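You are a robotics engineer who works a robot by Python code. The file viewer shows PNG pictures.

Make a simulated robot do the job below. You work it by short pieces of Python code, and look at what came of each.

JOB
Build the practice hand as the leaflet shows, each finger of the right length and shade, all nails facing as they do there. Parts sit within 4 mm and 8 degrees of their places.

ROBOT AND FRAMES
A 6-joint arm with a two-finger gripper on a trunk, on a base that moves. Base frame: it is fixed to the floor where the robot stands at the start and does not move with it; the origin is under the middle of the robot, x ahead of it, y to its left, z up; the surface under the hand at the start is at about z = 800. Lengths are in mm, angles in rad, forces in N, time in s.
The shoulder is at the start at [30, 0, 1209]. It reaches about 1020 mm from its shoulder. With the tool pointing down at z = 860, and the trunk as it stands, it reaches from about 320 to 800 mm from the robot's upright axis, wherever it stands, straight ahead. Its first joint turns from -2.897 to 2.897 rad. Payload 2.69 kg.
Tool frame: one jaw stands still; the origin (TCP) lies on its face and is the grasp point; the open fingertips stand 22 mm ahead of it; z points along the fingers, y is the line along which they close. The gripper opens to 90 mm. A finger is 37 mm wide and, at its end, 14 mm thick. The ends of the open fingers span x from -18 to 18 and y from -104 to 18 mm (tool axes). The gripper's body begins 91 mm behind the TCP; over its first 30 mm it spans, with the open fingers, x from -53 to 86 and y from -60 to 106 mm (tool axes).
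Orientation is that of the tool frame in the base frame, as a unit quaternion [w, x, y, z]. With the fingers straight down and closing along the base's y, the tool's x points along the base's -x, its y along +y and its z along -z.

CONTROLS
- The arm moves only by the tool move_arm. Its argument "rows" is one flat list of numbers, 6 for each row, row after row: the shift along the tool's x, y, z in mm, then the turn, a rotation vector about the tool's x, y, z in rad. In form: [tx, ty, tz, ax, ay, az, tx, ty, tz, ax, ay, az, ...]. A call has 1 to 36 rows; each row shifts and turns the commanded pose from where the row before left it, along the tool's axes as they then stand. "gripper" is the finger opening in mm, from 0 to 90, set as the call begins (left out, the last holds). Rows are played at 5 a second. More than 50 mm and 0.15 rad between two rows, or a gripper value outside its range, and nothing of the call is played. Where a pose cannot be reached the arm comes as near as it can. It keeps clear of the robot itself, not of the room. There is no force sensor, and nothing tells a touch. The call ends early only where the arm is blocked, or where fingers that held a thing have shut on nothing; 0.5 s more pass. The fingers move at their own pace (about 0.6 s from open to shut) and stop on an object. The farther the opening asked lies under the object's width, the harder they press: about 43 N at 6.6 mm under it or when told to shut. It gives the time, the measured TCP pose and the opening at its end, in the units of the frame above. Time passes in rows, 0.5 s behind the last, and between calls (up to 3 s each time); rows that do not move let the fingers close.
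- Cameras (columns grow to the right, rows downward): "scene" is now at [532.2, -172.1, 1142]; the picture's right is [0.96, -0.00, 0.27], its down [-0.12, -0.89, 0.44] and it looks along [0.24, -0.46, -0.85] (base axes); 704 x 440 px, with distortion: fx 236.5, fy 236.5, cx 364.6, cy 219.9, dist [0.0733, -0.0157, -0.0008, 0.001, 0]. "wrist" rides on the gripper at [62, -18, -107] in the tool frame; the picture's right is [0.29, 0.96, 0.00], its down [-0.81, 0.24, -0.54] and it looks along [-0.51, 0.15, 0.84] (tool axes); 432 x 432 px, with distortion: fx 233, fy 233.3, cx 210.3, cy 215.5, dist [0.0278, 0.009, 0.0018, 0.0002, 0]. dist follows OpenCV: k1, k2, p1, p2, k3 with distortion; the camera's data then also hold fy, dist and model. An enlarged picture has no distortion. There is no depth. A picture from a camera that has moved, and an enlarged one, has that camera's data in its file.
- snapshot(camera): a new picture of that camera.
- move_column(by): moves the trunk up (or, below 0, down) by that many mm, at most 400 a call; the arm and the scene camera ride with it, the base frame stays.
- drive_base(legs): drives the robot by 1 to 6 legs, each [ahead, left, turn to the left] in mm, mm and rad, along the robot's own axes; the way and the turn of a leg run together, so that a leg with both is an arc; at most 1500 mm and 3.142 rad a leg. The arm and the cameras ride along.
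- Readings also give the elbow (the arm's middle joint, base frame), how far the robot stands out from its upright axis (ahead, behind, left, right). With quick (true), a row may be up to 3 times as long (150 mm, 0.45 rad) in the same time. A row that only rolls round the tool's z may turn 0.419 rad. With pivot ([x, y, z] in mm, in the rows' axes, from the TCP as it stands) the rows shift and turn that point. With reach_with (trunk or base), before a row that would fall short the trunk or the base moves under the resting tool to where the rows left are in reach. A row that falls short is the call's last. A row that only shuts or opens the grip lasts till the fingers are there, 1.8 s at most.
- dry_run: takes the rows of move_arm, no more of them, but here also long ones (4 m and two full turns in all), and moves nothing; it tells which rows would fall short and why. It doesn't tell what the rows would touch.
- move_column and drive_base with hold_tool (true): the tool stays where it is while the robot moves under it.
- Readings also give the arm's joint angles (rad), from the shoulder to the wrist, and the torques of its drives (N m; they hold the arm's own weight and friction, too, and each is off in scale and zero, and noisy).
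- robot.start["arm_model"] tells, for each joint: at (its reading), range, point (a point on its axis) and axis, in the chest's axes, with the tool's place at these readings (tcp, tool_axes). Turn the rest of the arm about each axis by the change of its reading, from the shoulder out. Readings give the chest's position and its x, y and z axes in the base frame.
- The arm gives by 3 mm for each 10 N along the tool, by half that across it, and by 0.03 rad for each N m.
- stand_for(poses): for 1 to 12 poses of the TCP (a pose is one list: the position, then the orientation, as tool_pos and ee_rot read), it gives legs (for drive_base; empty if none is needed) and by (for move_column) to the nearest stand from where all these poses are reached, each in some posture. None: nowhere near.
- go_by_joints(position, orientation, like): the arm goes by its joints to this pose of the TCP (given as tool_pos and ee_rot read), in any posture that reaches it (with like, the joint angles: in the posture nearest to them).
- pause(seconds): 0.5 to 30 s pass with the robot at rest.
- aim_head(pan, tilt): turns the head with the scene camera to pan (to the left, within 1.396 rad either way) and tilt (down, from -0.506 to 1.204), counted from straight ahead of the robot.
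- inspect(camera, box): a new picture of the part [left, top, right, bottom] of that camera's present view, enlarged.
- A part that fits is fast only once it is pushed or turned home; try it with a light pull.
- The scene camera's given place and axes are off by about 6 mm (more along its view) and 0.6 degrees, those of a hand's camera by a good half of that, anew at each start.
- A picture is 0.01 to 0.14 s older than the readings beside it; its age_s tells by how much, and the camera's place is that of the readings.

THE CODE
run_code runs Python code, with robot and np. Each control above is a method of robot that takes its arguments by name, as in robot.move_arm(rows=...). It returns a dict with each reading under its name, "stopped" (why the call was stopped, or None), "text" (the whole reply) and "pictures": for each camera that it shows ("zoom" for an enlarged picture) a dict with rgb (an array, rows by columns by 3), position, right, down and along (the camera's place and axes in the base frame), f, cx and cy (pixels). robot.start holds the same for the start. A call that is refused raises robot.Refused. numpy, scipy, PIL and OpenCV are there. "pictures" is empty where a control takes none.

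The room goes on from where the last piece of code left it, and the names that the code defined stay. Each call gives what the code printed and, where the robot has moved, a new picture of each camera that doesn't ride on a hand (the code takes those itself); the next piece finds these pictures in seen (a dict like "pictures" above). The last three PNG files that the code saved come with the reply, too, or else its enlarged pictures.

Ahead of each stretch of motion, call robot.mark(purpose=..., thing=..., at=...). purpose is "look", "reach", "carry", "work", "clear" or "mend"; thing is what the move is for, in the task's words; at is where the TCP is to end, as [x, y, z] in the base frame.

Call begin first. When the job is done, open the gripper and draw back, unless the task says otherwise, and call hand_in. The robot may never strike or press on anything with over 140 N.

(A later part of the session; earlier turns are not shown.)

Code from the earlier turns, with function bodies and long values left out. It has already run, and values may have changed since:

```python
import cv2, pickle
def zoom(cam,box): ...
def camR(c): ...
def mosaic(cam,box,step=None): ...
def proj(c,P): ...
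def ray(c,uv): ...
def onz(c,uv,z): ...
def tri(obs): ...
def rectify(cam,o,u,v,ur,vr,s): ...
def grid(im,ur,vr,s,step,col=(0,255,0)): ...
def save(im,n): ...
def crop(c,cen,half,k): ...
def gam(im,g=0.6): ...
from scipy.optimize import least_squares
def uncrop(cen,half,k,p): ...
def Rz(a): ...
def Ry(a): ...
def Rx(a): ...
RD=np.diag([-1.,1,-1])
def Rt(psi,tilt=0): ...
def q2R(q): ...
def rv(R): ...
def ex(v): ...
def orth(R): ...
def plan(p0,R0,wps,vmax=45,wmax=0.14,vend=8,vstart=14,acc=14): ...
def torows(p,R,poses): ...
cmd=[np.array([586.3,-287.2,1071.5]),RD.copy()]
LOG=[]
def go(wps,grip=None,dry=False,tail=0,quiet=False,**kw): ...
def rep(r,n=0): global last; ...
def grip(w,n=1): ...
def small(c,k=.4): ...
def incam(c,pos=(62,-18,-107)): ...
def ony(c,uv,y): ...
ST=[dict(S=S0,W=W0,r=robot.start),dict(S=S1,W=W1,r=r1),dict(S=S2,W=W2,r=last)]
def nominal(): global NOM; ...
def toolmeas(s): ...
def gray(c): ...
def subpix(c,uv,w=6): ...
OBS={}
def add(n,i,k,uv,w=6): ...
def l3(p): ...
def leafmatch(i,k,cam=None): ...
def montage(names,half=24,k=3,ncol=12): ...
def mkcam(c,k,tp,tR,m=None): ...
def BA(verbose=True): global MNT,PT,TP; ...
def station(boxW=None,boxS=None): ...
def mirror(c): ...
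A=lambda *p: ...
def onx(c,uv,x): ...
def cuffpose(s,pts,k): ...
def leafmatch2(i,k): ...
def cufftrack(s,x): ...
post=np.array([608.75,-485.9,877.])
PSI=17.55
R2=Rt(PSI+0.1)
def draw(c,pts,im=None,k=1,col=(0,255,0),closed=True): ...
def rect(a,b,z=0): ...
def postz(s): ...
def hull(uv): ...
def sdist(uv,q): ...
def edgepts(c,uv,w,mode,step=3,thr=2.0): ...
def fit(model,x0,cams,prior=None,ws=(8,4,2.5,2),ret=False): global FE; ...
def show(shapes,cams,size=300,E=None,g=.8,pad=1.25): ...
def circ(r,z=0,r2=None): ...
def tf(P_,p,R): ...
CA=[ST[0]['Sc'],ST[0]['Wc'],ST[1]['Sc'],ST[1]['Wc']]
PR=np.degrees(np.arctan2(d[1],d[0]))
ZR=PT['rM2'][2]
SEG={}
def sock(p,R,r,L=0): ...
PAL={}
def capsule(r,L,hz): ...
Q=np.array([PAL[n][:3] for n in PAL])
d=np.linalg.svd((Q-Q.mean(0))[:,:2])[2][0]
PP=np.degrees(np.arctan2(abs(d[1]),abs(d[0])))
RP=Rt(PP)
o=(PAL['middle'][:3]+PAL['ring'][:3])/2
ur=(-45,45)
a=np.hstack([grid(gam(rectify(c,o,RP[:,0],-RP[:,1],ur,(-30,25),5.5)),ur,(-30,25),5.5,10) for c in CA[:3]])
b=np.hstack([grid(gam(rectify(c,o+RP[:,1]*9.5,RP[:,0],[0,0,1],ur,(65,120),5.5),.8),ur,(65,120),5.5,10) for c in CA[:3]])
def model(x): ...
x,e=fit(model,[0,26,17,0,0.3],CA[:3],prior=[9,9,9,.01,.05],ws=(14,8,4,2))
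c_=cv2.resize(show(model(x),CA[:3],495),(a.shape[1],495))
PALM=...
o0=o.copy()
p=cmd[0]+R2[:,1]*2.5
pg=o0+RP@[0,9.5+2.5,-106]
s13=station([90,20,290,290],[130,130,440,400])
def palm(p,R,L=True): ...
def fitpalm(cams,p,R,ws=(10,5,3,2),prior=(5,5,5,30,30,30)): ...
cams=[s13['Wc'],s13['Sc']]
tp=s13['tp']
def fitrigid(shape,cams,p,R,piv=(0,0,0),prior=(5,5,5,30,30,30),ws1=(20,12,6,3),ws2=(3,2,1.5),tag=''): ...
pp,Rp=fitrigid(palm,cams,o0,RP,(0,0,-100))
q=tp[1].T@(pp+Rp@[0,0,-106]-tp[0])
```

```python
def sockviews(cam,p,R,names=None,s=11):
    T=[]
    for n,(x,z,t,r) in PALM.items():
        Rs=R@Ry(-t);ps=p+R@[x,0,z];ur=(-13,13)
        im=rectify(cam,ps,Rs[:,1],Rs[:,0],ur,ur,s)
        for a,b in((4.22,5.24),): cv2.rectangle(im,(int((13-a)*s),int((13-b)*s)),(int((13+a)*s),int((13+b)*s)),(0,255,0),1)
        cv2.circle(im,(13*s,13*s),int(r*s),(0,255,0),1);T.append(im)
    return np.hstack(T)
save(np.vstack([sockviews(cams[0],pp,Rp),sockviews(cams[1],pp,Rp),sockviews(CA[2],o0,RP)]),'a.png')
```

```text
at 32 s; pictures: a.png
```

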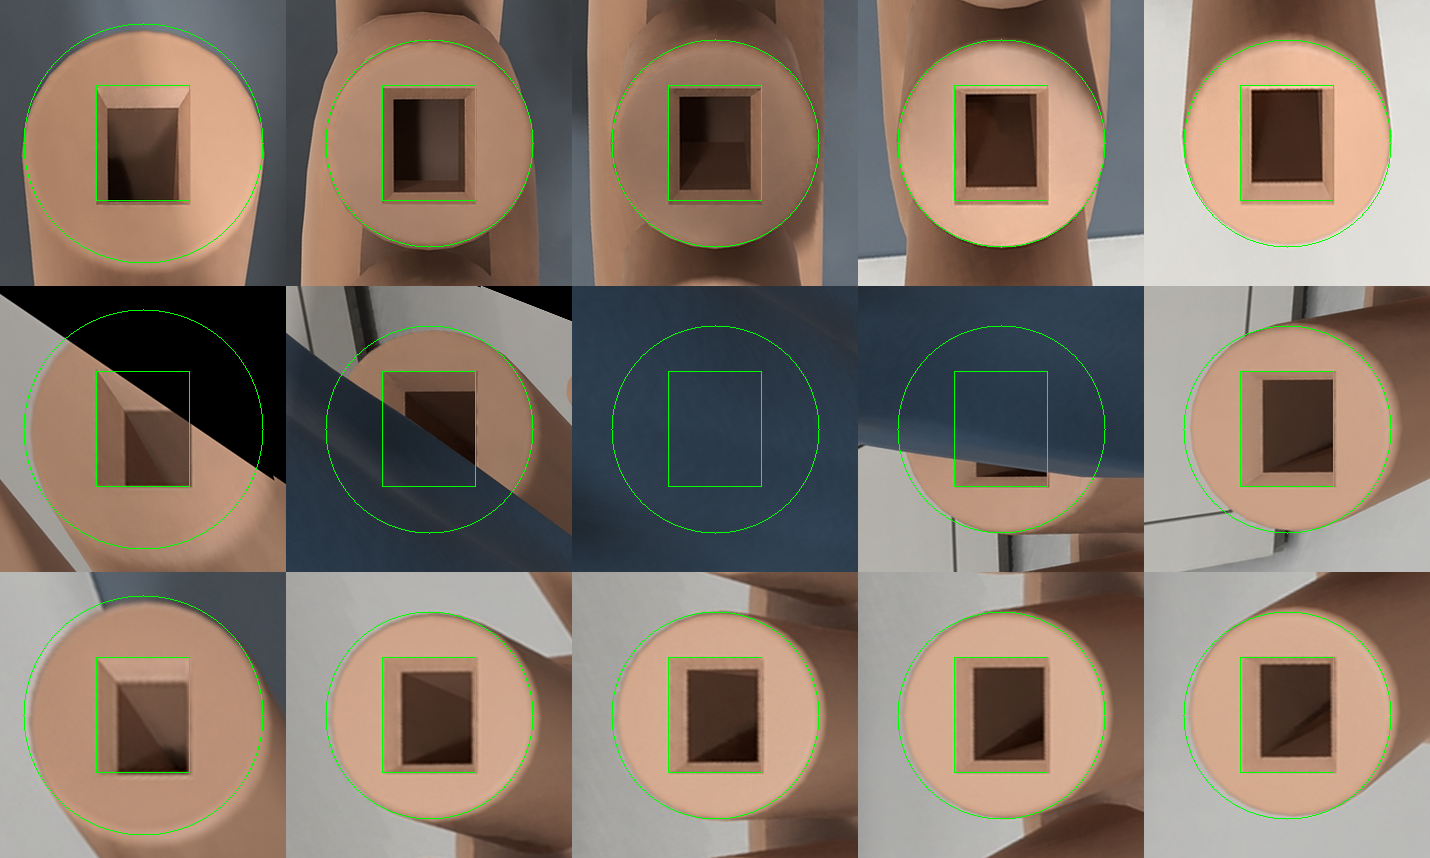

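```python
Rg=cmd[1]@ex([0,0,-0.004])
p=cmd[0]+tp[1]@(q-[0,-10.2,0])
robot.mark(purpose='reach',thing='palm',at=p.tolist())
r=go([(p+RP@[0,2,-9],Rg,6),(p,Rg)],grip=32,vmax=12,vstart=10,vend=4);print(r['joint torques'])
if abs(r['tool_pos'][2]-p[2])<3:
    r=grip(10);print(r['joint torques'])
s14=station([90,20,290,290],[100,130,440,400])
cams=[s14['Wt'],s14['St']]
hp,hR=fitrigid(palm,cams,A(0,-9.3,106),np.eye(3),(0,0,-100),prior=(5,5,5,30,30,30));print(hp,1e3*rv(hR))
save(show(palm(hp,hR),cams,500),'a.png');save(sockviews(cams[0],hp,hR,s=8),'b.png')
```

```text
rows 4 t 32.8 stopped None pos [726.2, -246.3, 921.0] w 32.0 | tcp-cmd(tool) [-0.7  0.6  0.1] rot mrad [ 1. -2. -2.] | cam in cmd [  59.8  -15.2 -108. ] [ 1.2 -1.3 -0.5]
[-0.54, -33.81, -0.5, -8.24, 0.17, -0.1, 0.13]
rows 0 t 33.6 stopped None pos [725.5, -245.9, 920.7] w 18.5 | tcp-cmd(tool) [-0.9  1.4  0.4] rot mrad [-0. -3. -2.] | cam in cmd [  59.9  -17.5 -105.8] [ 1.8 -3.4 -1.6]
[-0.22, -35.98, -0.43, -7.83, 0.18, -0.04, 0.03]
meas-cmd (base) [-0.75  2.27 -0.9 ] [ 2.  -0.7  1.8]
 shift [ 0.53 -0.45 -0.93 -5.11 -4.93  0.63] (1700, 0.67)
[  0.034  -9.241 105.068] [-5.109 -4.931  0.632]
at 34 s; pictures: scene, a.png, b.png
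```

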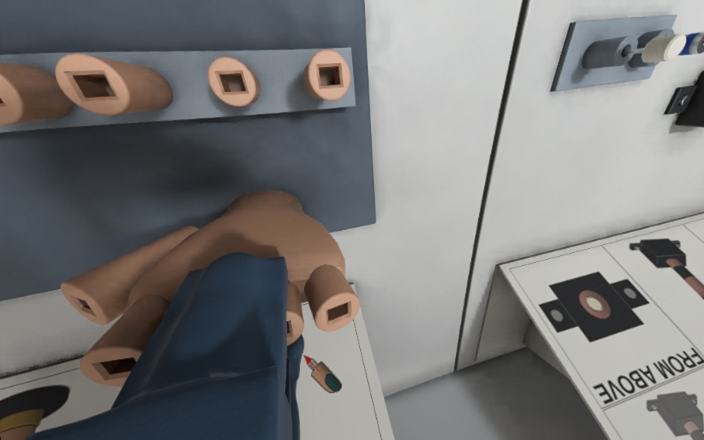

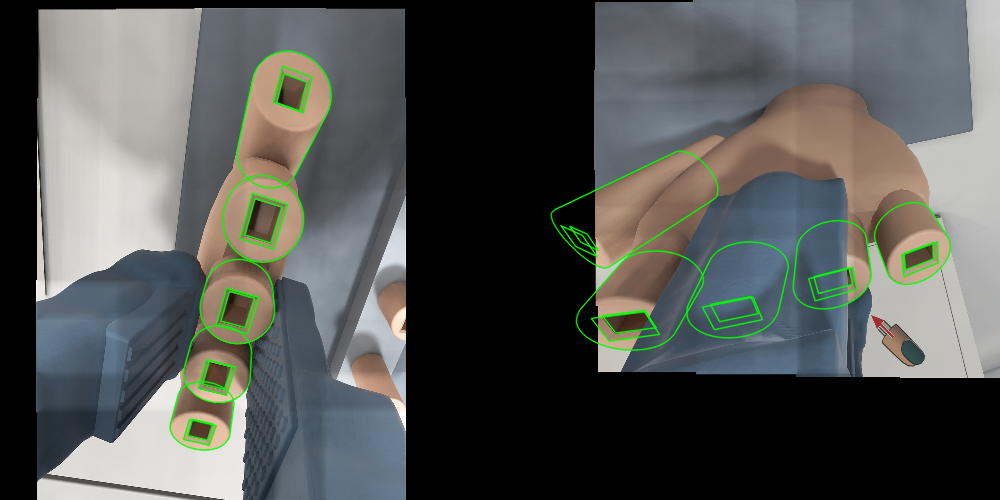

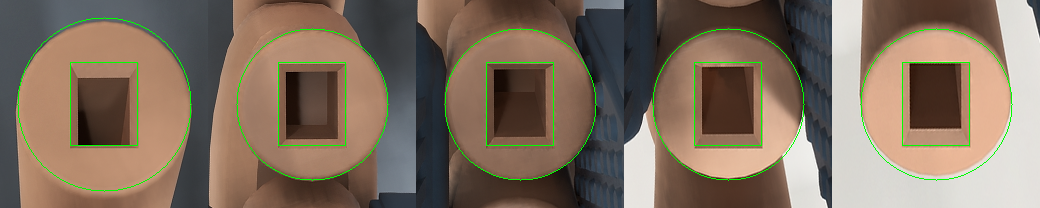

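```python
R2=Rt(PSI)@ex([0.002,0.002,0])
p=post+[0,0,12]-R2@hp-[-0.8,1.2,-0.3]
robot.mark(purpose='carry',thing='palm onto the post',at=[float(p[0]),float(p[1]),955.])
r=go([(np.r_[cmd[0][:2],1022],cmd[1],55),(p+[0,0,26],R2,24),(p,R2)],vmax=40);print(r['joint torques'])
s15=station([90,20,290,290],[40,100,440,400])
cams=[s15['Wt'],s15['St']]
def palmw(p,R): return palm(p,R)+[(tf(np.vstack([circ(25.04,-.27,16.26),circ(25.04,-8,16.26)])+[.14,0,0],p,R),'any',[1],lambda c,q:q[:,1]<proj(c,p+R@[0,4,0])[0,1])]
hp,hR=fitrigid(palmw,cams,hp,hR,(0,0,-100),ws1=None,ws2=(5,3,2,1.5));print(hp,1e3*rv(hR))
def disc(c,r,f): return tf(np.vstack([circ(r-f+f*np.cos(a),f-f*np.sin(a)) for a in np.linspace(0,np.pi/2,4)]+[circ(r,16-f),circ(r-f,16)]),c,RD)
x,e=fit(lambda x:[(disc([x[0],x[1],831],x[2],x[3]),'any')],[*post[:2],55,2],[ST[3]['Wc'],ST[3]['Sc'],ST[1]['Wc'],ST[0]['Sc']],ws=(12,6,3,2));print(x,e);DISC=x
ims=[]
for k in('Wc','Sc'):
    im=gam(small(s15[k],.5),.7)
    for P_ in (rect(8.5,4.5),rect(10,6,27),circ(28,28,19),circ(DISC[2],48)): draw(s15[k],post+P_@Rt(PSI).T,im,.5)
    ims.append(im[:700])
save(np.hstack(ims),'a.png')
```

```text
rows 13 t 36.7 stopped None pos [604.8, -477.6, 993.2] w 18.5 | tcp-cmd(tool) [1.9 1.  1.2] rot mrad [ 2. -1.  1.] | cam in cmd [  63.6  -16.4 -105.6] [ 1.5 -2.9  1.8]
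[0.22, -35.82, -0.12, -8.45, 0.02, -0.12, -0.06]
meas-cmd (base) [-1.37  1.19 -1.1 ] [-1.1 -1.9 -0.9]
 shift [-0.2  -0.01  0.02  3.25  2.61  0.91] (2285, 0.62)
[  0.096  -9.571 105.086] [-1.859 -2.314  1.544]
[ 608.048 -484.295   54.301    2.984] (292, 0.43)
at 37 s; pictures: scene, a.png
```

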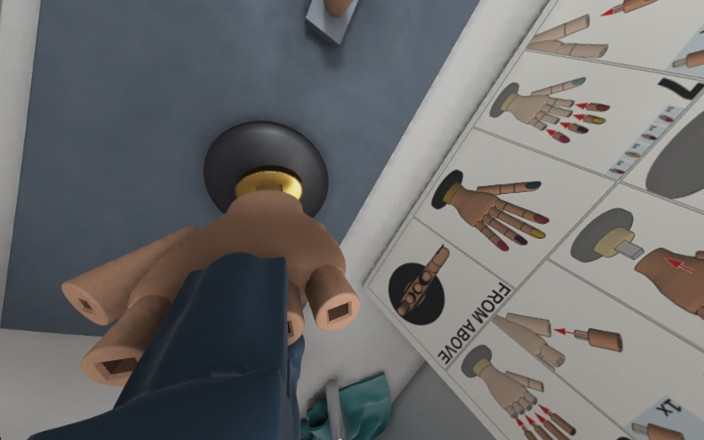

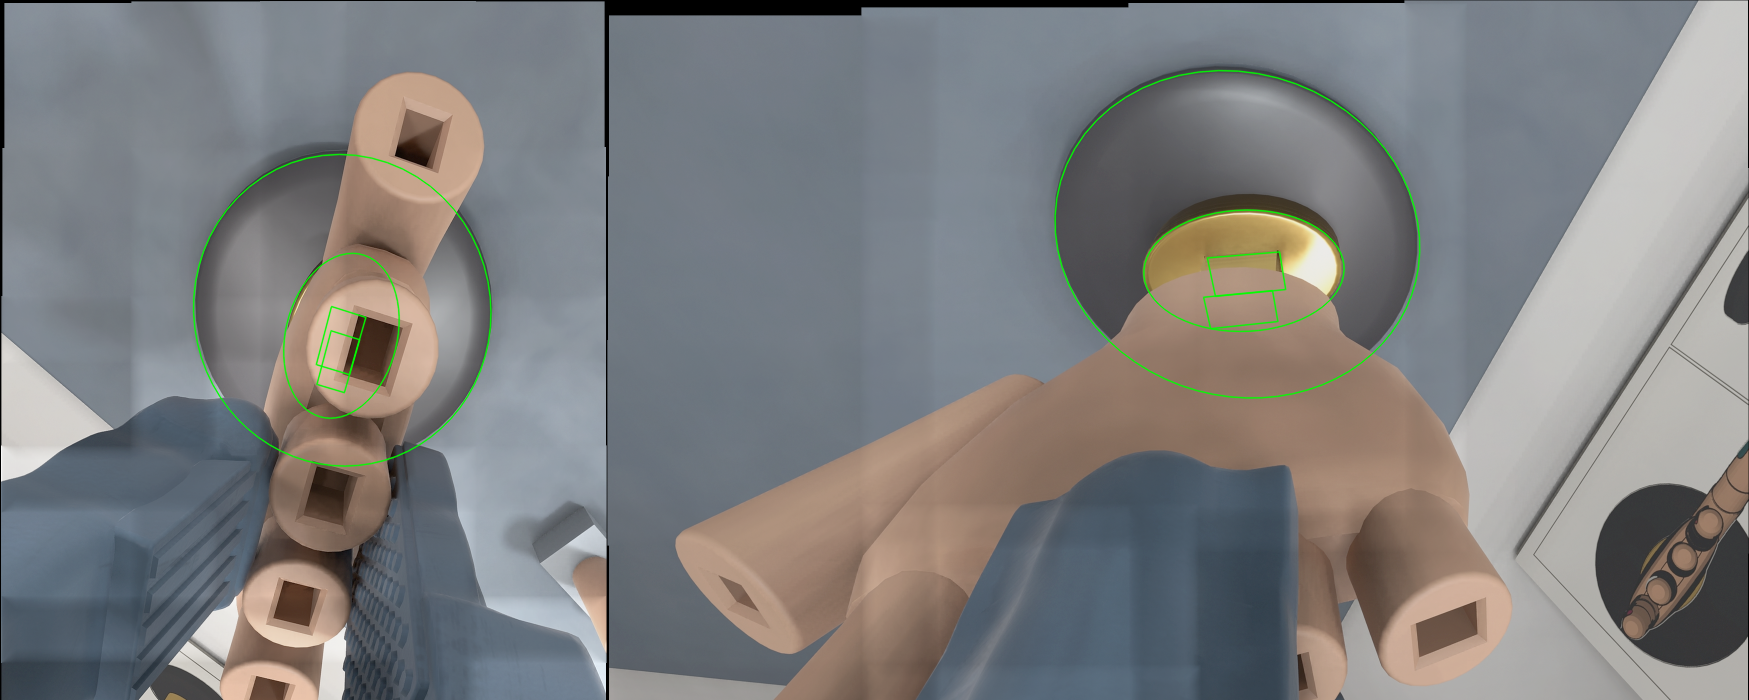

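```python
LN=[n for n in PT if n[0]=='L'];L=np.array([PT[n] for n in LN]);Lc=L.mean(0);Ln=np.linalg.svd(L-Lc)[2][2]
Lu=np.cross([0,0,1],Ln);Lu/=np.linalg.norm(Lu);Lv=np.cross(Ln,Lu);LT=[]
for n in LN:
    ref_=ST[0]['Sc'];d=ray(ref_,OBS[n][(0,'S')]);X=ref_['position']+d*((Lc-ref_['position'])@Ln)/(d@Ln)
    LT.append((X,cv2.cvtColor(rectify(ref_,X,Lu,Lv,(-5,5),(-5,5),4),7)))
def lmatch(cam):
    out=[];h,w=cam['rgb'].shape[:2]
    for X,tpl in LT:
        q=proj(cam,X)[0]
        if (X-cam['position'])@cam['along']<0 or not(50<q[0]<w-50 and 50<q[1]<h-50):continue
        im=cv2.cvtColor(rectify(cam,X,Lu,Lv,(-10,10),(-10,10),4),7)
        m=cv2.matchTemplate(im,tpl,cv2.TM_CCOEFF_NORMED);_,mx,_,(a,b)=cv2.minMaxLoc(m)
        if mx<0.93 or min(a,b)<1 or max(a,b)>39:continue
        da=0.5*(m[b,a-1]-m[b,a+1])/(m[b,a-1]-2*mx+m[b,a+1]);db=0.5*(m[b-1,a]-m[b+1,a])/(m[b-1,a]-2*mx+m[b+1,a])
        out.append(np.r_[X,proj(cam,X+Lu*(a+da-20)/4-Lv*(b+db-20)/4)[0]])
    return np.array(out).reshape(-1,5)
def locate(s,boxS=(400,60,660,330),boxW=(10,230,200,400)):
    p0,R0=toolmeas(s);D=[]
    for k,nm,b in(('S','scene',boxS),('W','wrist',boxW)):
        if b is None:continue
        c=mosaic(nm,list(b));m=lmatch(mkcam(c,k,p0,R0))
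        if len(m):D.append((k,c,m))
    def res(x): return np.concatenate([(proj(mkcam(c,k,p0+x[:3],ex(x[3:]*1e-3)@R0),m[:,:3])-m[:,3:]).ravel() for k,c,m in D])
    sol=least_squares(lambda x:np.r_[res(x)/.4,x/[.7,.7,.7,1.5,1.5,1.5]],np.zeros(6),loss='soft_l1');x=sol.x
    s['tp']=(p0+x[:3],ex(x[3:]*1e-3)@R0)
    print('locate',[len(d[2]) for d in D],x.round(2),'med',np.median(abs(res(x))).round(2),'| true-cmd',(s['tp'][0]-cmd[0]).round(2),(1e3*rv(s['tp'][1]@cmd[1].T)).round(1))
    for k in 'SW': s[k+'c']=mkcam(s[k],k,*s['tp'])
    return s['tp']
tp=locate(s15)
print('palm foot - post',tp[0]+tp[1]@hp-post,1e3*rv(Rt(PSI).T@tp[1]@hR))
RS=Rt(PSI);ur=(-32,32);vr=(-12,24)
a=grid(rectify(s15['Sc'],post-[0,0,27],-RS[:,0],RS[:,1],ur,vr,12),ur,vr,12,2)
b=grid(rectify(s15['Sc'],np.r_[post[:2],(tp[0]+tp[1]@hp)[2]],-RS[:,0],RS[:,1],ur,vr,12),ur,vr,12,2)
save(np.hstack([a,b]),'a.png')
```

```text
locate [46, 34] [0.88 0.14 0.43 0.12 1.37 0.31] med 0.18 | true-cmd [-0.5   1.33 -0.67] [-1.  -0.5 -0.6]
palm foot - post [ 0.394 -0.31  11.623] [ 1.234 -0.533  2.115]
at 37 s; pictures: a.png
```

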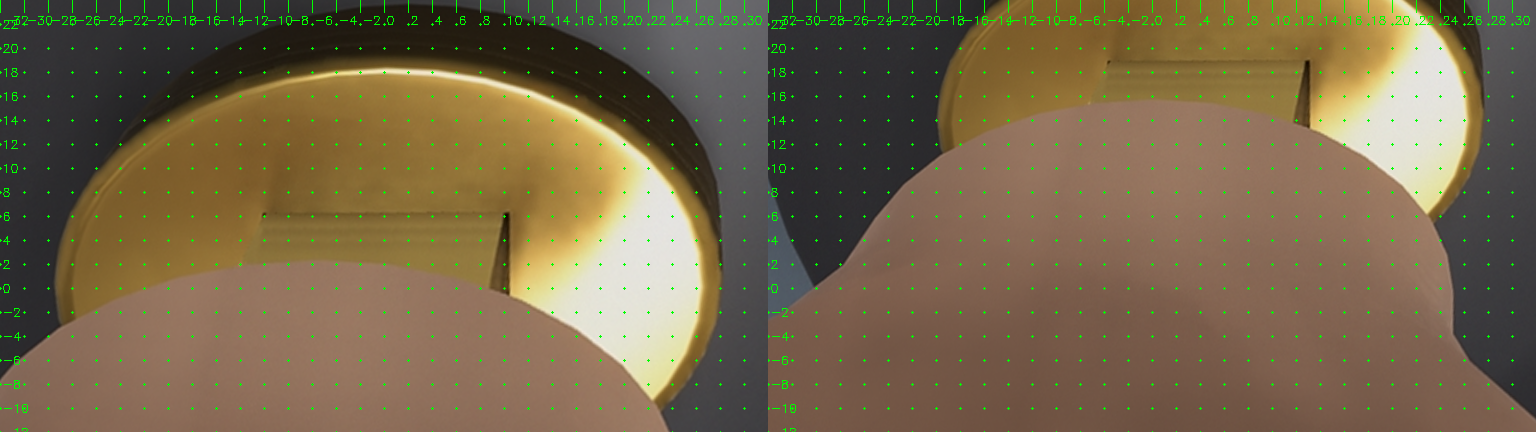

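```python
zt=cmd[0][2]-11.6
p=cmd[0]+[-0.3,0.35,0];p[2]=zt-7
r=go([(p+[0,0,12],R2,2),(p,R2)],vmax=6,vstart=6,vend=5);print(r['joint torques'])
if r['tool_pos'][2]<p[2]+2.2:
    p[2]=zt-27-1
    r=go([(p,R2)],vmax=10,vstart=8,vend=4);print(r['joint torques'])
s16=station([90,20,290,290],[40,100,440,400]);tp=locate(s16)
cams=[s16['Wt'],s16['St']]
hp,hR=fitrigid(palmw,cams,hp,hR,(0,0,-100),ws1=None,ws2=(5,3,2,1.5));print(hp,1e3*rv(hR))
print('palm foot - post',tp[0]+tp[1]@hp-post,1e3*rv(Rt(PSI).T@tp[1]@hR))
save(gam(crop(s16['S'],proj(s16['St'],hp)[0],300,1)),'a.png')
```

```text
rows 4 t 37.9 stopped None pos [604.9, -476.6, 975.4] w 18.5 | tcp-cmd(tool) [1.3 1.5 0.3] rot mrad [ 4. -3.  1.] | cam in cmd [  62.8  -16.4 -106. ] [ 3.1 -2.8  1.1]
[-0.54, -34.92, -0.23, -8.07, 0.16, 0.12, 0.04]
rows 3 t 39.0 stopped None pos [606.5, -476.1, 957.1] w 18.5 | tcp-cmd(tool) [-0.3  1.5 -2.4] rot mrad [ 4. -3.  1.] | cam in cmd [  62.3  -16.9 -108.2] [ 3.1 -1.9  0.6]
[-0.43, -32.41, 0.06, -5.87, 0.05, 0.02, 0.1]
meas-cmd (base) [-0.12  1.64  1.5 ] [-2.8 -2.6 -0.2]
locate [32, 28] [-0.3   0.37 -0.41 -0.19  0.76  0.19] med 0.13 | true-cmd [-0.43  2.01  1.09] [-3.  -1.9 -0. ]
 shift [ 0.   -0.   -0.01  2.28  0.24  0.01] (2295, 0.62)
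[  0.12   -9.801 105.075] [ 0.42  -2.075  1.554]
palm foot - post [  0.356   0.284 -26.179] [ 5.853 -0.943  1.563]
at 39 s; pictures: scene, a.png
```

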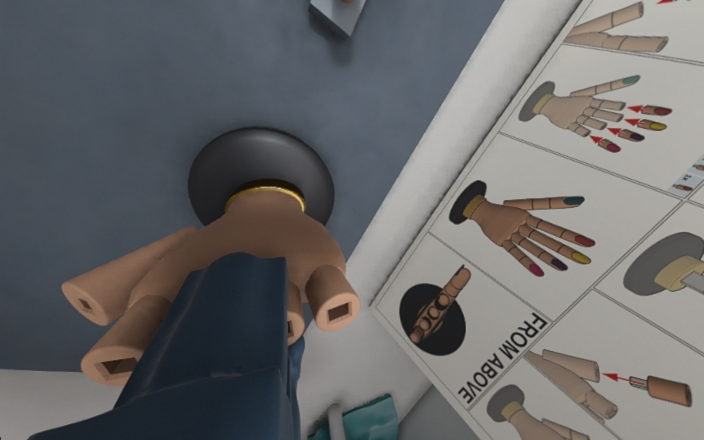

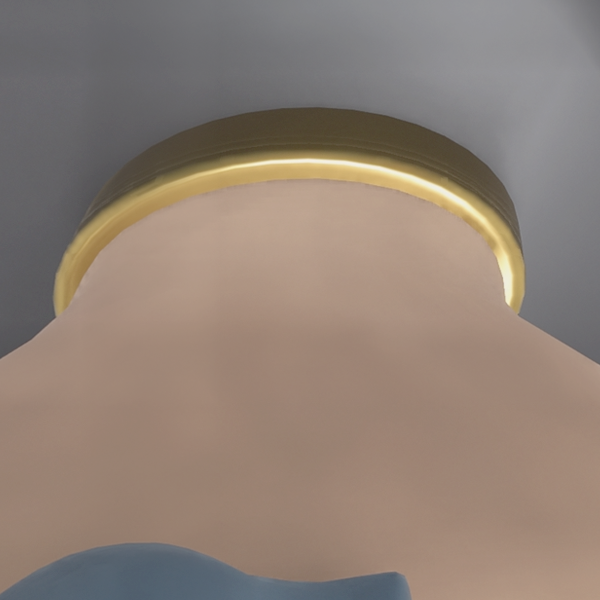

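```python
p=cmd[0]-[0,0,7]
robot.mark(purpose='work',thing='press the palm home',at=p.tolist())
r=go([(p,R2)],vmax=4,vstart=4,vend=4);print(r['joint torques'])
def palmstate():
    global hp,hR
    s=station([90,20,290,290],[40,100,440,400]);tp=locate(s)
    hp,hR=fitrigid(palmw,[s['Wt'],s['St']],hp,hR,(0,0,-100),ws1=(12,6,3),ws2=(4,3,2,1.5));print(hp,1e3*rv(hR))
    print('palm foot - post',tp[0]+tp[1]@hp-post,1e3*rv(Rt(PSI).T@tp[1]@hR))
    return s
s17=palmstate()
save(np.hstack([gam(crop(s['S'],proj(s16['St'],hp)[0],300,.8)) for s in(s16,s17)]),'a.png')
```

```text
rows 2 t 39.6 stopped None pos [606.4, -475.9, 957.0] w 18.5 | tcp-cmd(tool) [-0.3  1.7 -9.3] rot mrad [ 4. -1.  1.] | cam in cmd [  62.2  -16.5 -115.1] [ 5.  -1.5  0.6]
[-0.5, -21.6, -0.52, -3.26, 0.18, -0.15, 0.05]
meas-cmd (base) [-0.19  1.9   8.38] [-4.2 -2.1 -0.2]
locate [33, 31] [-0.22  0.32 -0.3  -0.73  0.28  0.24] med 0.12 | true-cmd [-0.41  2.21  8.08] [-4.9 -1.8  0. ]
 shift [-0.   -0.    0.    0.02  0.03  0.  ] (2287, 0.62)
[  0.123  -9.807 105.076] [ 0.441 -2.045  1.559]
palm foot - post [  0.369   0.281 -26.177] [ 7.684 -0.273  1.521]
at 40 s; pictures: scene, a.png
```

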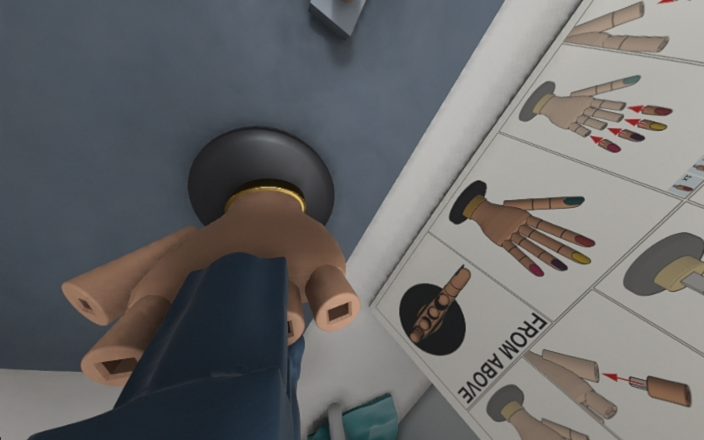

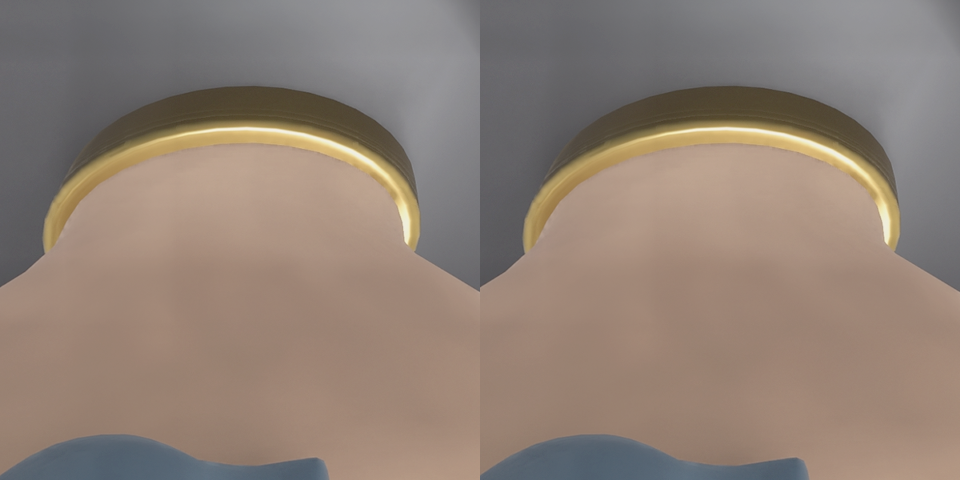

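```python
zn=cmd[0][2]+8.6
p=cmd[0].copy();p[2]=zn+2.5
robot.mark(purpose='work',thing='light pull on the palm',at=p.tolist())
r=go([(p,R2)],vmax=7,vstart=7,vend=4);print(r['joint torques'])
s18=palmstate()
save(np.hstack([gam(crop(s['S'],proj(s16['St'],hp)[0]-[0,100],400,.8)) for s in(s17,s18)]),'a.png')
```

```text
rows 3 t 40.6 stopped None pos [605.6, -474.7, 957.8] w 18.5 | tcp-cmd(tool) [0.1 3.1 1. ] rot mrad [ 4. -3.  1.] | cam in cmd [  62.5  -16.2 -106.6] [ 6.7 -2.6  0.8]
[-0.23, -35.7, -0.06, -7.93, 0.3, 0.36, -0.01]
meas-cmd (base) [-0.59  2.38 -0.69] [-4.5 -3.8 -0.2]
locate [33, 31] [ 0.05 -0.04  0.22 -0.18  0.65  0.12] med 0.16 | true-cmd [-0.54  2.34 -0.47] [-4.7 -3.1 -0.1]
 shift [ 0.    0.   -0.01  1.14  0.04 -0.12] (2290, 0.62)
[  0.128  -9.918 105.07 ] [ 1.581 -2.005  1.444]
palm foot - post [  0.409   0.33  -23.611] [ 8.965 -1.602  1.538]
at 41 s; pictures: scene, a.png
```

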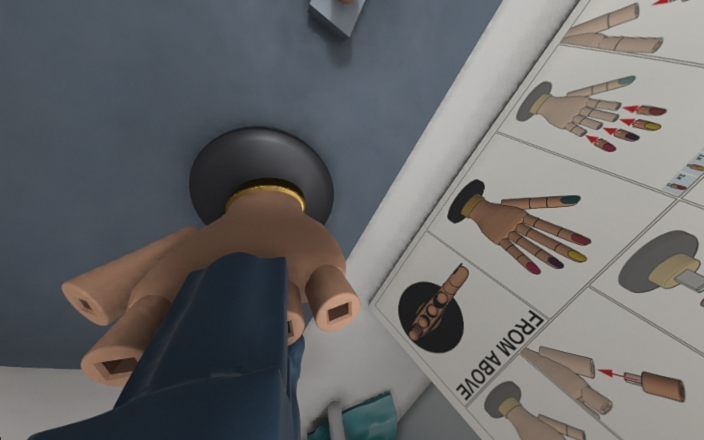

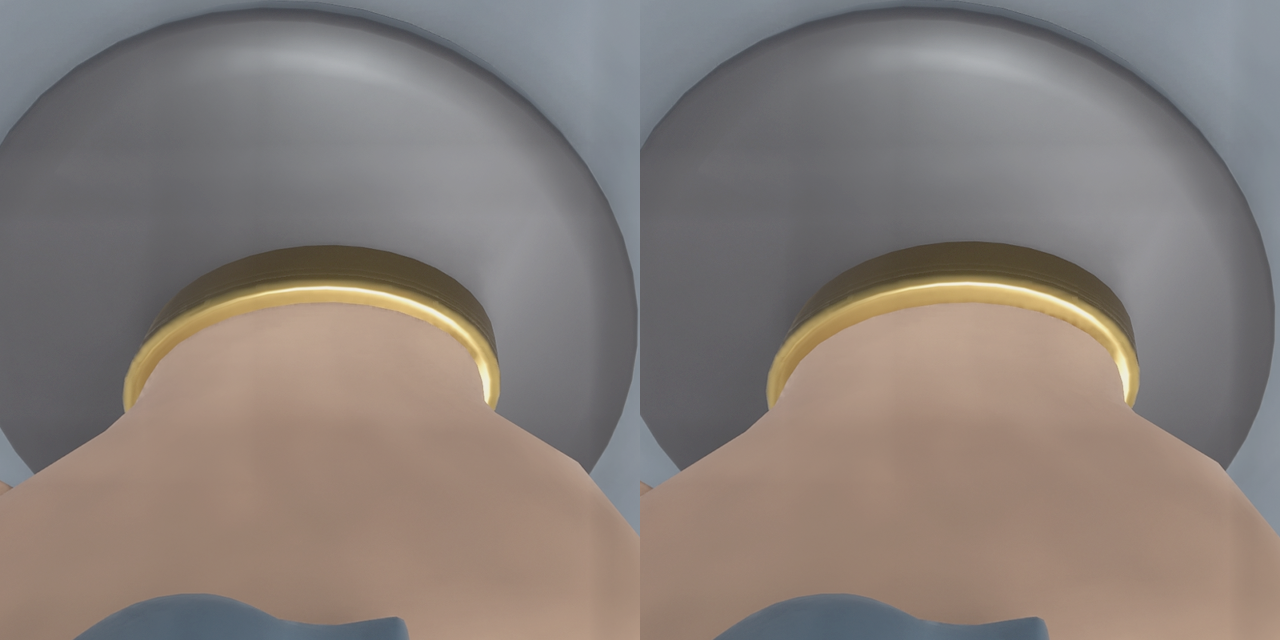

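```python
zs=s17['tp'][0][2]
p=cmd[0]+[-0.3,-0.4,0];p[2]=zs+30
robot.mark(purpose='work',thing='lift the palm clear to press it home again',at=p.tolist())
r=go([(p,R2)],vmax=12,vstart=8,vend=6);print(r['joint torques'])
def quick():
    s=dict(r=last,W=last['cam'],S=robot.snapshot(camera='scene')['pictures']['scene']);return locate(s)
tp=quick();e=tp[0]+tp[1]@hp-post;print(e)
```

```text
rows 4 t 41.8 stopped None pos [605.3, -477.5, 985.5] w 18.5 | tcp-cmd(tool) [0.8 0.9 0.3] rot mrad [-0.  0.  1.] | cam in cmd [  63.2  -16.7 -105.7] [ 2.6 -2.8  0.3]
[0.18, -34.49, -0.23, -8.49, 0.06, -0.14, -0.03]
locate [46, 32] [ 0.66  0.47  0.56 -0.12  0.33 -0.17] med 0.12 | true-cmd [ 0.02  1.76 -0.06] [-0.9 -0.9 -0.4]
[ 0.421 -0.256  3.724]
at 42 s; pictures: scene, 1045_zoom.png, 1046_zoom.png, 1047_zoom.png
```

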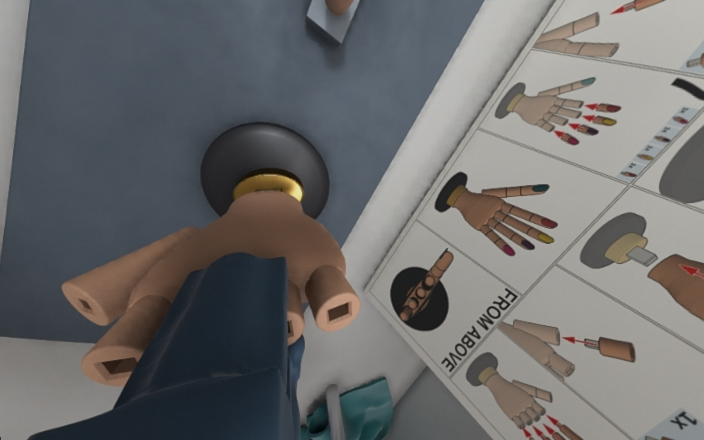

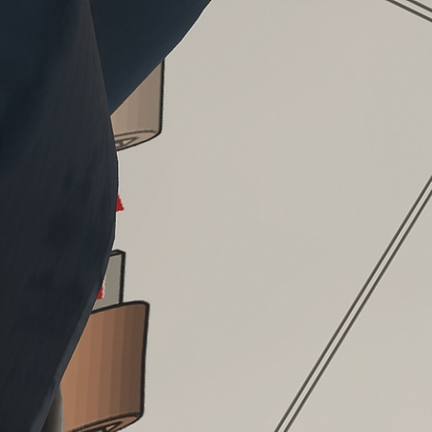

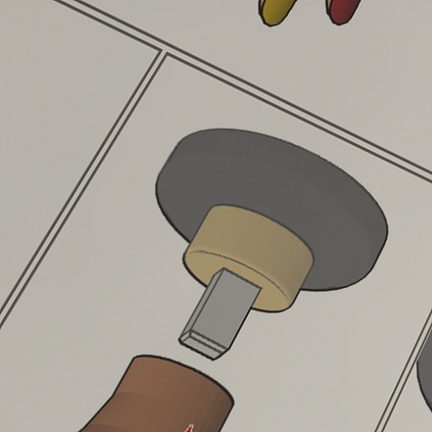

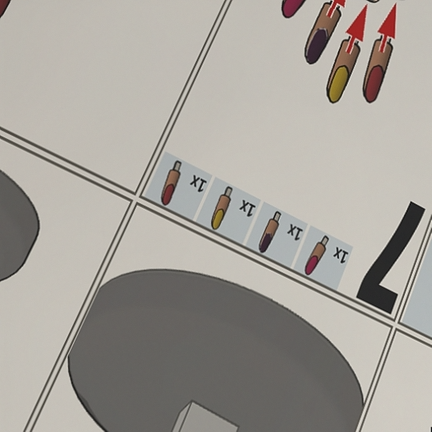

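```python
def blank(): save(np.zeros((8,8,3),np.uint8),'a.png')
p=cmd[0]+[-0.15,0.15,0];p[2]=zs+19
robot.mark(purpose='work',thing='press the palm home',at=[float(p[0]),float(p[1]),float(zs)])
r=go([(p,R2)],vmax=6,vstart=5,vend=6);print(r['joint torques'])
if r['tool_pos'][2]<p[2]+3:
    p[2]=zs-15
    r=go([(p,R2)],vmax=9,vstart=8,vend=4);print(r['joint torques'])
s19=palmstate()
blank()
```

```text
rows 3 t 42.8 stopped None pos [606.2, -477.9, 974.9] w 18.5 | tcp-cmd(tool) [-0.   0.  -0.1] rot mrad [-0.  0.  1.] | cam in cmd [  60.3  -17.2 -106. ] [ 1.8 -1.7  2.3]
[0.03, -35.07, -0.3, -8.92, 0.27, -0.05, -0.06]
rows 5 t 44.0 stopped None pos [606.2, -476.0, 956.0] w 18.5 | tcp-cmd(tool) [ -0.6   1.8 -15.2] rot mrad [ 2. -1.  1.] | cam in cmd [  61.7  -17.4 -122.1] [2.6 0.2 1.2]
[-0.01, -14.24, -0.31, -0.86, 0.03, -1.47, 0.14]
meas-cmd (base) [ 0.37  1.68 14.98] [-1.9 -0.6 -0.6]
locate [31, 24] [-0.14  0.35 -0.18 -0.14  0.08  0.08] med 0.18 | true-cmd [ 0.23  2.02 14.81] [-2.1 -0.5 -0.5]
 shift [ 0.   -0.02 -0.02 -2.47  0.13 -0.06] (2298, 0.62)
[  0.141  -9.689 105.047] [-0.892 -1.876  1.384]
palm foot - post [  0.368   0.244 -26.374] [3.24  0.229 1.872]
at 44 s; pictures: scene, a.png
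```

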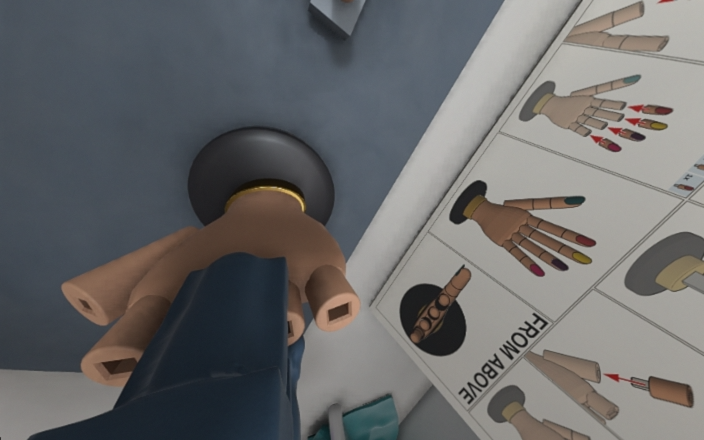

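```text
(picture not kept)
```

```python
p=cmd[0].copy();p[2]=zs+1.3
robot.mark(purpose='work',thing='light pull on the palm',at=p.tolist())
r=go([(p,R2)],vmax=7,vstart=7,vend=1.5,acc=3);print(r['joint torques'])
s20=palmstate()
save(np.hstack([gam(crop(s['S'],proj(s16['St'],hp)[0]-[0,100],400,.6)) for s in(s19,s20)]),'a.png')
```

```text
rows 4 t 45.6 stopped None pos [606.7, -475.9, 956.9] w 18.5 | tcp-cmd(tool) [-1.1  1.8  0.2] rot mrad [ 4. -3. -3.] | cam in cmd [  61.   -16.7 -107.1] [ 5.6 -4.2 -0.5]
[-0.96, -35.21, -0.59, -7.59, 0.29, 0.29, -0.02]
meas-cmd (base) [0.7  2.05 0.06] [-3.5 -4.1  1.5]
locate [33, 30] [-0.66  0.1   0.39 -0.04  1.47 -1.58] med 0.19 | true-cmd [0.04 2.15 0.45] [-3.6 -2.6 -0.1]
 shift [ 0.    0.02 -0.03 -1.48  0.28 -0.06] (2294, 0.62)
[  0.17   -9.522 105.018] [-2.374 -1.599  1.327]
palm foot - post [  0.323   0.363 -24.377] [ 3.834 -1.013  1.421]
at 46 s; pictures: scene, a.png
```

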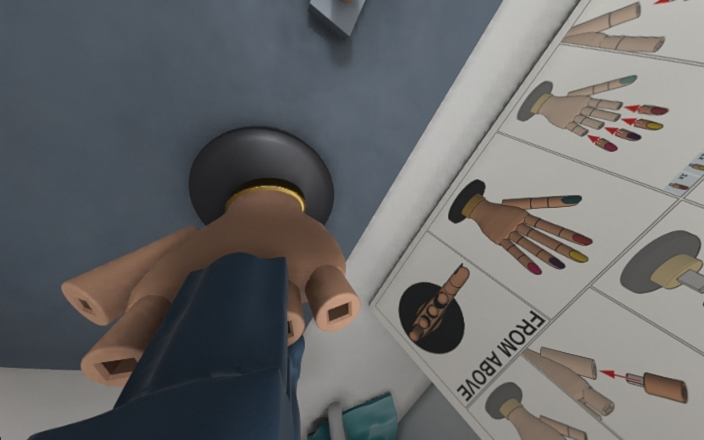

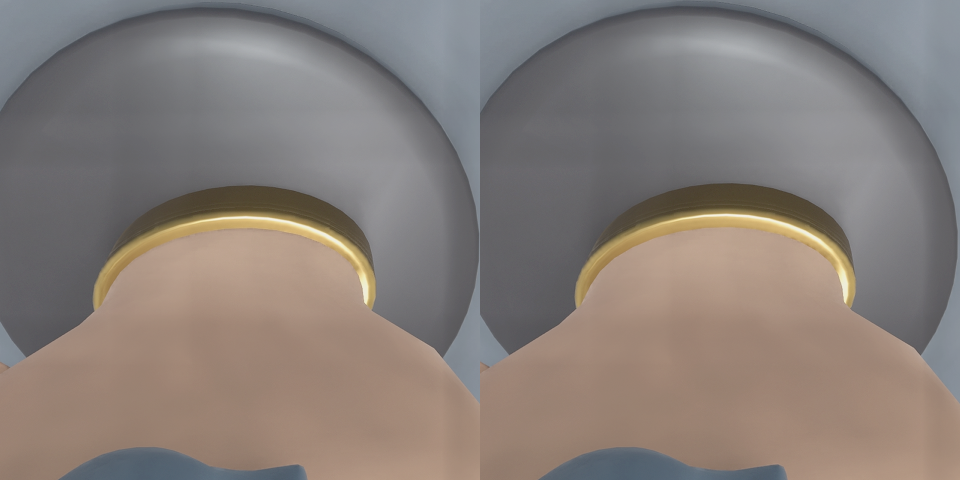

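```python
p=cmd[0].copy();p[2]=zs-2
robot.mark(purpose='work',thing='seat the palm',at=p.tolist())
go([(p,R2)])
OFFR=np.array([-1.8,2.4,-0.8]);OFFS=np.array([-0.3,1.7,-0.3])
RR=Rt(PR)
def segpose(n): x=SEG[n];return x[:3].copy(),x[2]-ZR,(10.35 if n=='mid4' else 8.85)
top,Ls,rs=segpose('mid4')
pg=top+RR@[0,rs+4.5,6-2]-OFFR
p=cmd[0]+R2@[0,2.5,-3]
robot.mark(purpose='clear',thing='palm',at=(p+[0,0,40]).tolist())
grip(34)
robot.mark(purpose='reach',thing='thumb segment',at=pg.tolist())
go([(p,R2,2),(p+[0,0,55],R2,24),(np.r_[pg[:2],955],RR,50),(pg,RR)],vstart=5,vend=6)
s21=station([120,60,290,260],[130,130,440,330])
def seg(Ls,rs): return lambda p,R:sock(p,R,rs,Ls)
tp=s21['tp'];cams=[s21['Wc']]
pp,Rp=fitrigid(seg(Ls,rs),cams,top,RR,prior=(5,5,1,3,3,10));q=tp[1].T@(pp-tp[0]);print(q,1e3*rv(tp[1].T@Rp))
save(np.hstack([show(seg(Ls,rs)(pp,Rp),cams,400,pad=2.5)]),'a.png')
```

```text
rows 1 t 46.1 stopped None pos [604.8, -476.0, 955.9] w 18.5 | tcp-cmd(tool) [ 0.7  2.2 -2.1] rot mrad [ 2. -3. -3.] | cam in cmd [  61.3  -17.1 -108. ] [ 2.2 -1.5  0.8]
rows 0 t 46.9 stopped None pos [606.4, -475.8, 954.7] w 34.6 | tcp-cmd(tool) [-0.8  1.9 -0.9] rot mrad [-0. -2.  1.] | cam in cmd [  61.7  -17.5 -106.1] [ 0.4 -1.9 -0.2]
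rows 15 t 50.3 stopped None pos [626.6, -295.2, 855.9] w 34.6 | tcp-cmd(tool) [-2.6  3.5  0.1] rot mrad [ 3. -0. -1.] | cam in cmd [  58.7  -15.3 -107.2] [3.5 0.7 1.2]
meas-cmd (base) [-2.27  3.59  0.06] [-1.9 -2.8  0.3]
 shift [-0.37  0.58 -0.02 -1.03 -3.46 -1.01] (376, 0.28)
[  0.579 -15.09   -3.071] [-4.135 -4.743 -0.724]
at 50 s; pictures: scene, a.png
```

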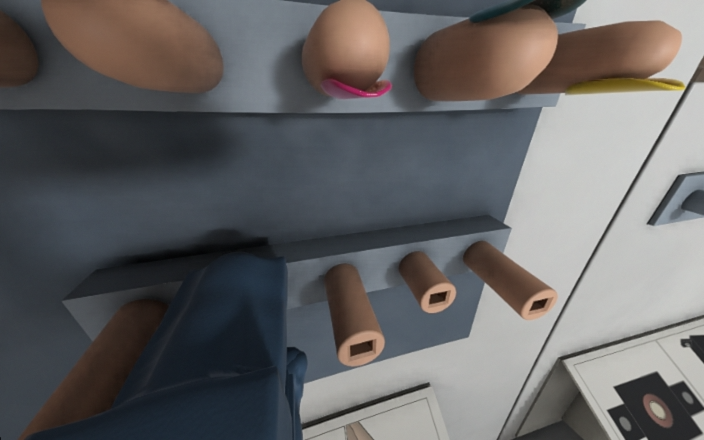

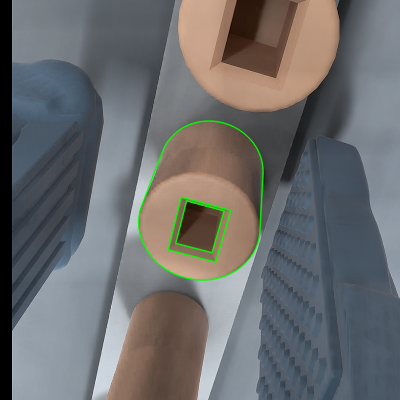

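```python
Rg=cmd[1]@ex([-0.003,-0.003,0])
p=cmd[0]+tp[1]@(q-[0,-10.7,-6])
robot.mark(purpose='reach',thing='thumb segment',at=p.tolist())
r=go([(p,Rg)],grip=25)
r=grip(10);print(r['joint torques'])
robot.mark(purpose='carry',thing='thumb segment to the thumb socket',at=[536.,-498.,942.])
r=go([(cmd[0]+[0,0,28],Rg)],vmax=14,vstart=7,vend=12,acc=5);print(r['joint torques'])
s22=station([120,60,290,260],[130,130,440,330])
cams=[s22['Wt']]
hp,hR=fitrigid(seg(Ls,rs),cams,A(0,-10.6,-6),np.eye(3),prior=(5,5,5,30,30,30));print(hp,1e3*rv(hR))
save(np.hstack([show(seg(Ls,rs)(hp,hR),cams,600,pad=1.8)]),'a.png')
```

```text
rows 1 t 52.1 stopped None pos [631.4, -296.9, 853.0] w 25.4 | tcp-cmd(tool) [-2.5  2.9  0.1] rot mrad [ 1. -1. -1.] | cam in cmd [  62.2  -16.6 -106.9] [ 1.7 -2.6  1.3]
rows 0 t 52.9 stopped None pos [631.8, -296.6, 853.3] w 19.2 | tcp-cmd(tool) [-2.9  2.5 -0.2] rot mrad [-0. -2. -1.] | cam in cmd [  60.7  -17.5 -107.3] [ 0.3 -2.7  0. ]
[0.11, -33.01, -0.54, -5.57, 0.08, 0.01, 0.05]
rows 3 t 53.9 stopped None pos [631.0, -298.7, 881.9] w 19.2 | tcp-cmd(tool) [-0.7  2.9 -0.8] rot mrad [-0. -2. -1.] | cam in cmd [  60.9  -18.  -107.6] [ 0.5 -3.2  0.9]
[0.58, -33.3, -0.18, -6.09, 0.13, 0.03, -0.02]
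meas-cmd (base) [-1.33  1.53  0.55] [ 2.  -0.7  0.4]
 shift [-1.1   0.5  -0.05 22.28 -0.07  1.64] (320, 0.28)
[ -1.097 -10.101  -6.054] [22.279 -0.071  1.641]
at 54 s; pictures: scene, a.png
```

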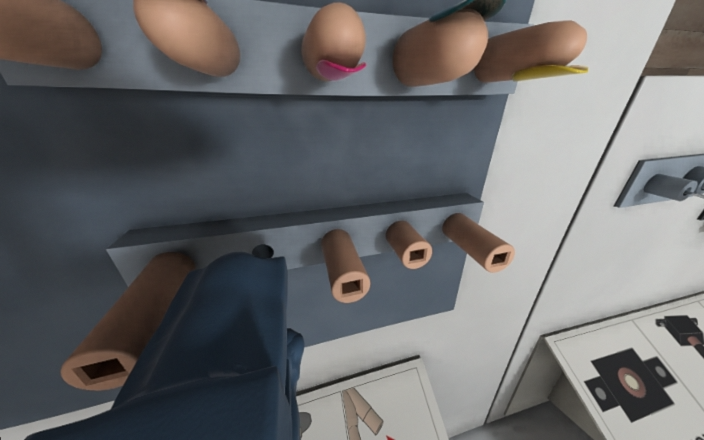

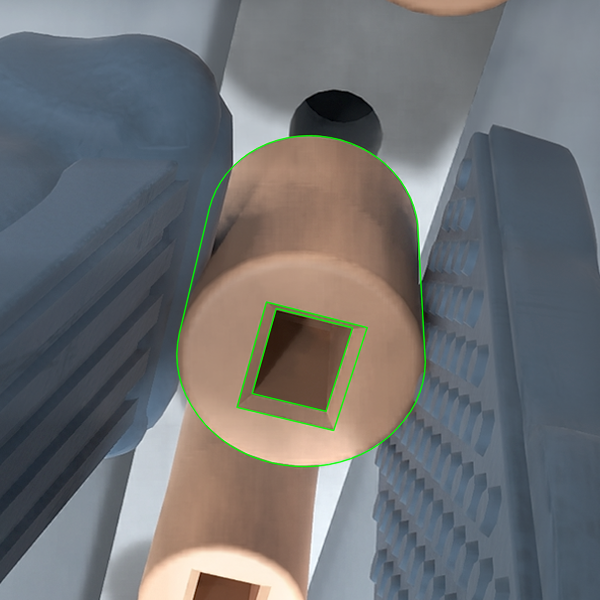

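```python
PO=post+[0.35,0.25,-26.3];PRm=Rt(PSI+0.05)
PEG=15.
def sockpose(n,L0=0):
    x,z,t,r=PALM[n];Rs=PRm@Ry(-t);return PO+PRm@[x,0,z]-Rs[:,2]*L0,Rs
def toolfor(sp,sR,gap):
    Rtool=sR@hR.T;return sp-sR[:,2]*gap-Rtool@(hp+hR@[0,0,Ls]),Rtool
sp,sR=sockpose('thumb')
ph,Rh=toolfor(sp,sR,PEG+8);ph=ph-OFFS;print(ph)
wps=[(np.r_[cmd[0][:2],975],cmd[1],60),(ph-sR[:,2]*35,Rh,30),(ph,Rh)]
go(wps,dry=True)
r=go(wps);print(r['joint torques'],r['joint angles'])
s23=station([110,30,290,290],[130,100,440,400])
tp=locate(s23,(380,60,680,380),(10,130,220,330))
```

```text
[ 522.702 -504.118  960.336]
15 every row is in reach
rows 15 t 57.3 stopped None pos [521.8, -501.7, 962.3] w 19.2 | tcp-cmd(tool) [-1.1  2.6 -1.6] rot mrad [ 3.  2. -2.] | cam in cmd [  62.1  -16.1 -108. ] [ 3.1  0.3 -1.1]
[-0.2, -31.11, -0.16, -6.55, 0.58, 0.5, 0.06] [1.063, 0.853, 0.0, 1.698, 1.011, 0.757, -2.201]
meas-cmd (base) [-0.75  2.16  1.18] [-3.5  0.5 -0.3]
locate [115, 53] [ 4.34  1.49  1.16 -0.31  1.08 -0.94] med 0.13 | true-cmd [3.59 3.65 2.34] [-3.9  1.6 -1.2]
at 57 s; pictures: scene, 1311_zoom.png, 1312_zoom.png, 1313_zoom.png
```

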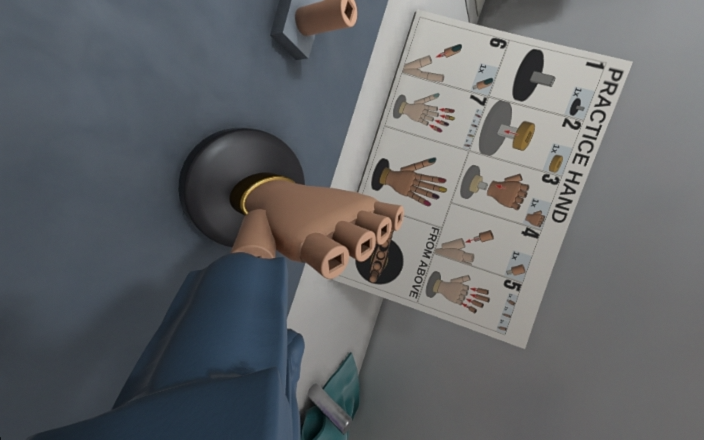

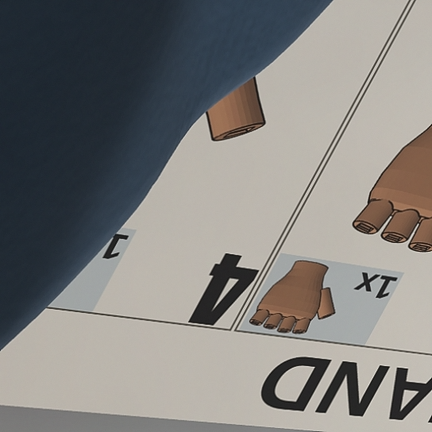

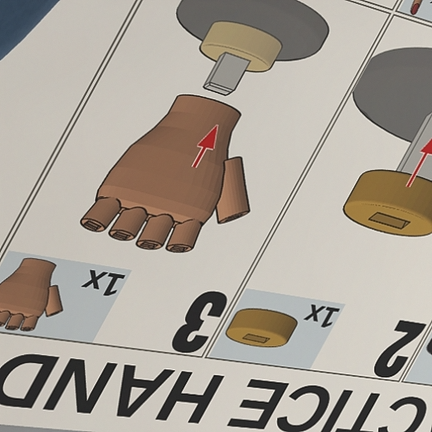

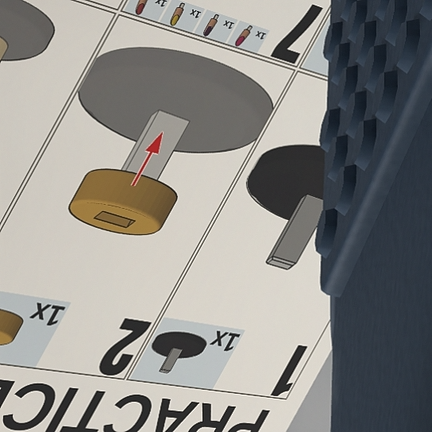

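```python
hp,hR=fitrigid(seg(Ls,rs),[s23['Wt']],hp,hR,prior=(5,5,5,30,30,30),ws1=(10,5,3));print(hp,1e3*rv(hR))
def occl(c,tp):
    # drop edge points that fall on the held part
    uv=proj(c,tf(seg(Ls,rs+.6)(hp,hR)[2][0],*tp));o=dict(c);o['keep']=lambda q:sdist(uv,q)>0;return o
cams=[occl(s23['Wc'],tp),occl(s23['Sc'],tp)]
pp,Rp=fitrigid(palm,cams,PO,PRm,(0,0,0),prior=(.3,.3,.3,10,10,10),ws1=(10,6,3))
save(show(palm(pp,Rp),cams,700),'a.png');save(np.vstack([sockviews(c,pp,Rp,s=7) for c in cams]),'b.png')
```

```text
shift [-0.11  0.01  0.09  4.95 13.21 -3.59] (267, 0.32)
[ -1.209 -10.088  -5.968] [27.222 13.186 -1.804]
 shift [-0.61 -0.08  0.34  1.08  3.12  2.73] (1331, 0.45)
at 57 s; pictures: a.png, b.png
```

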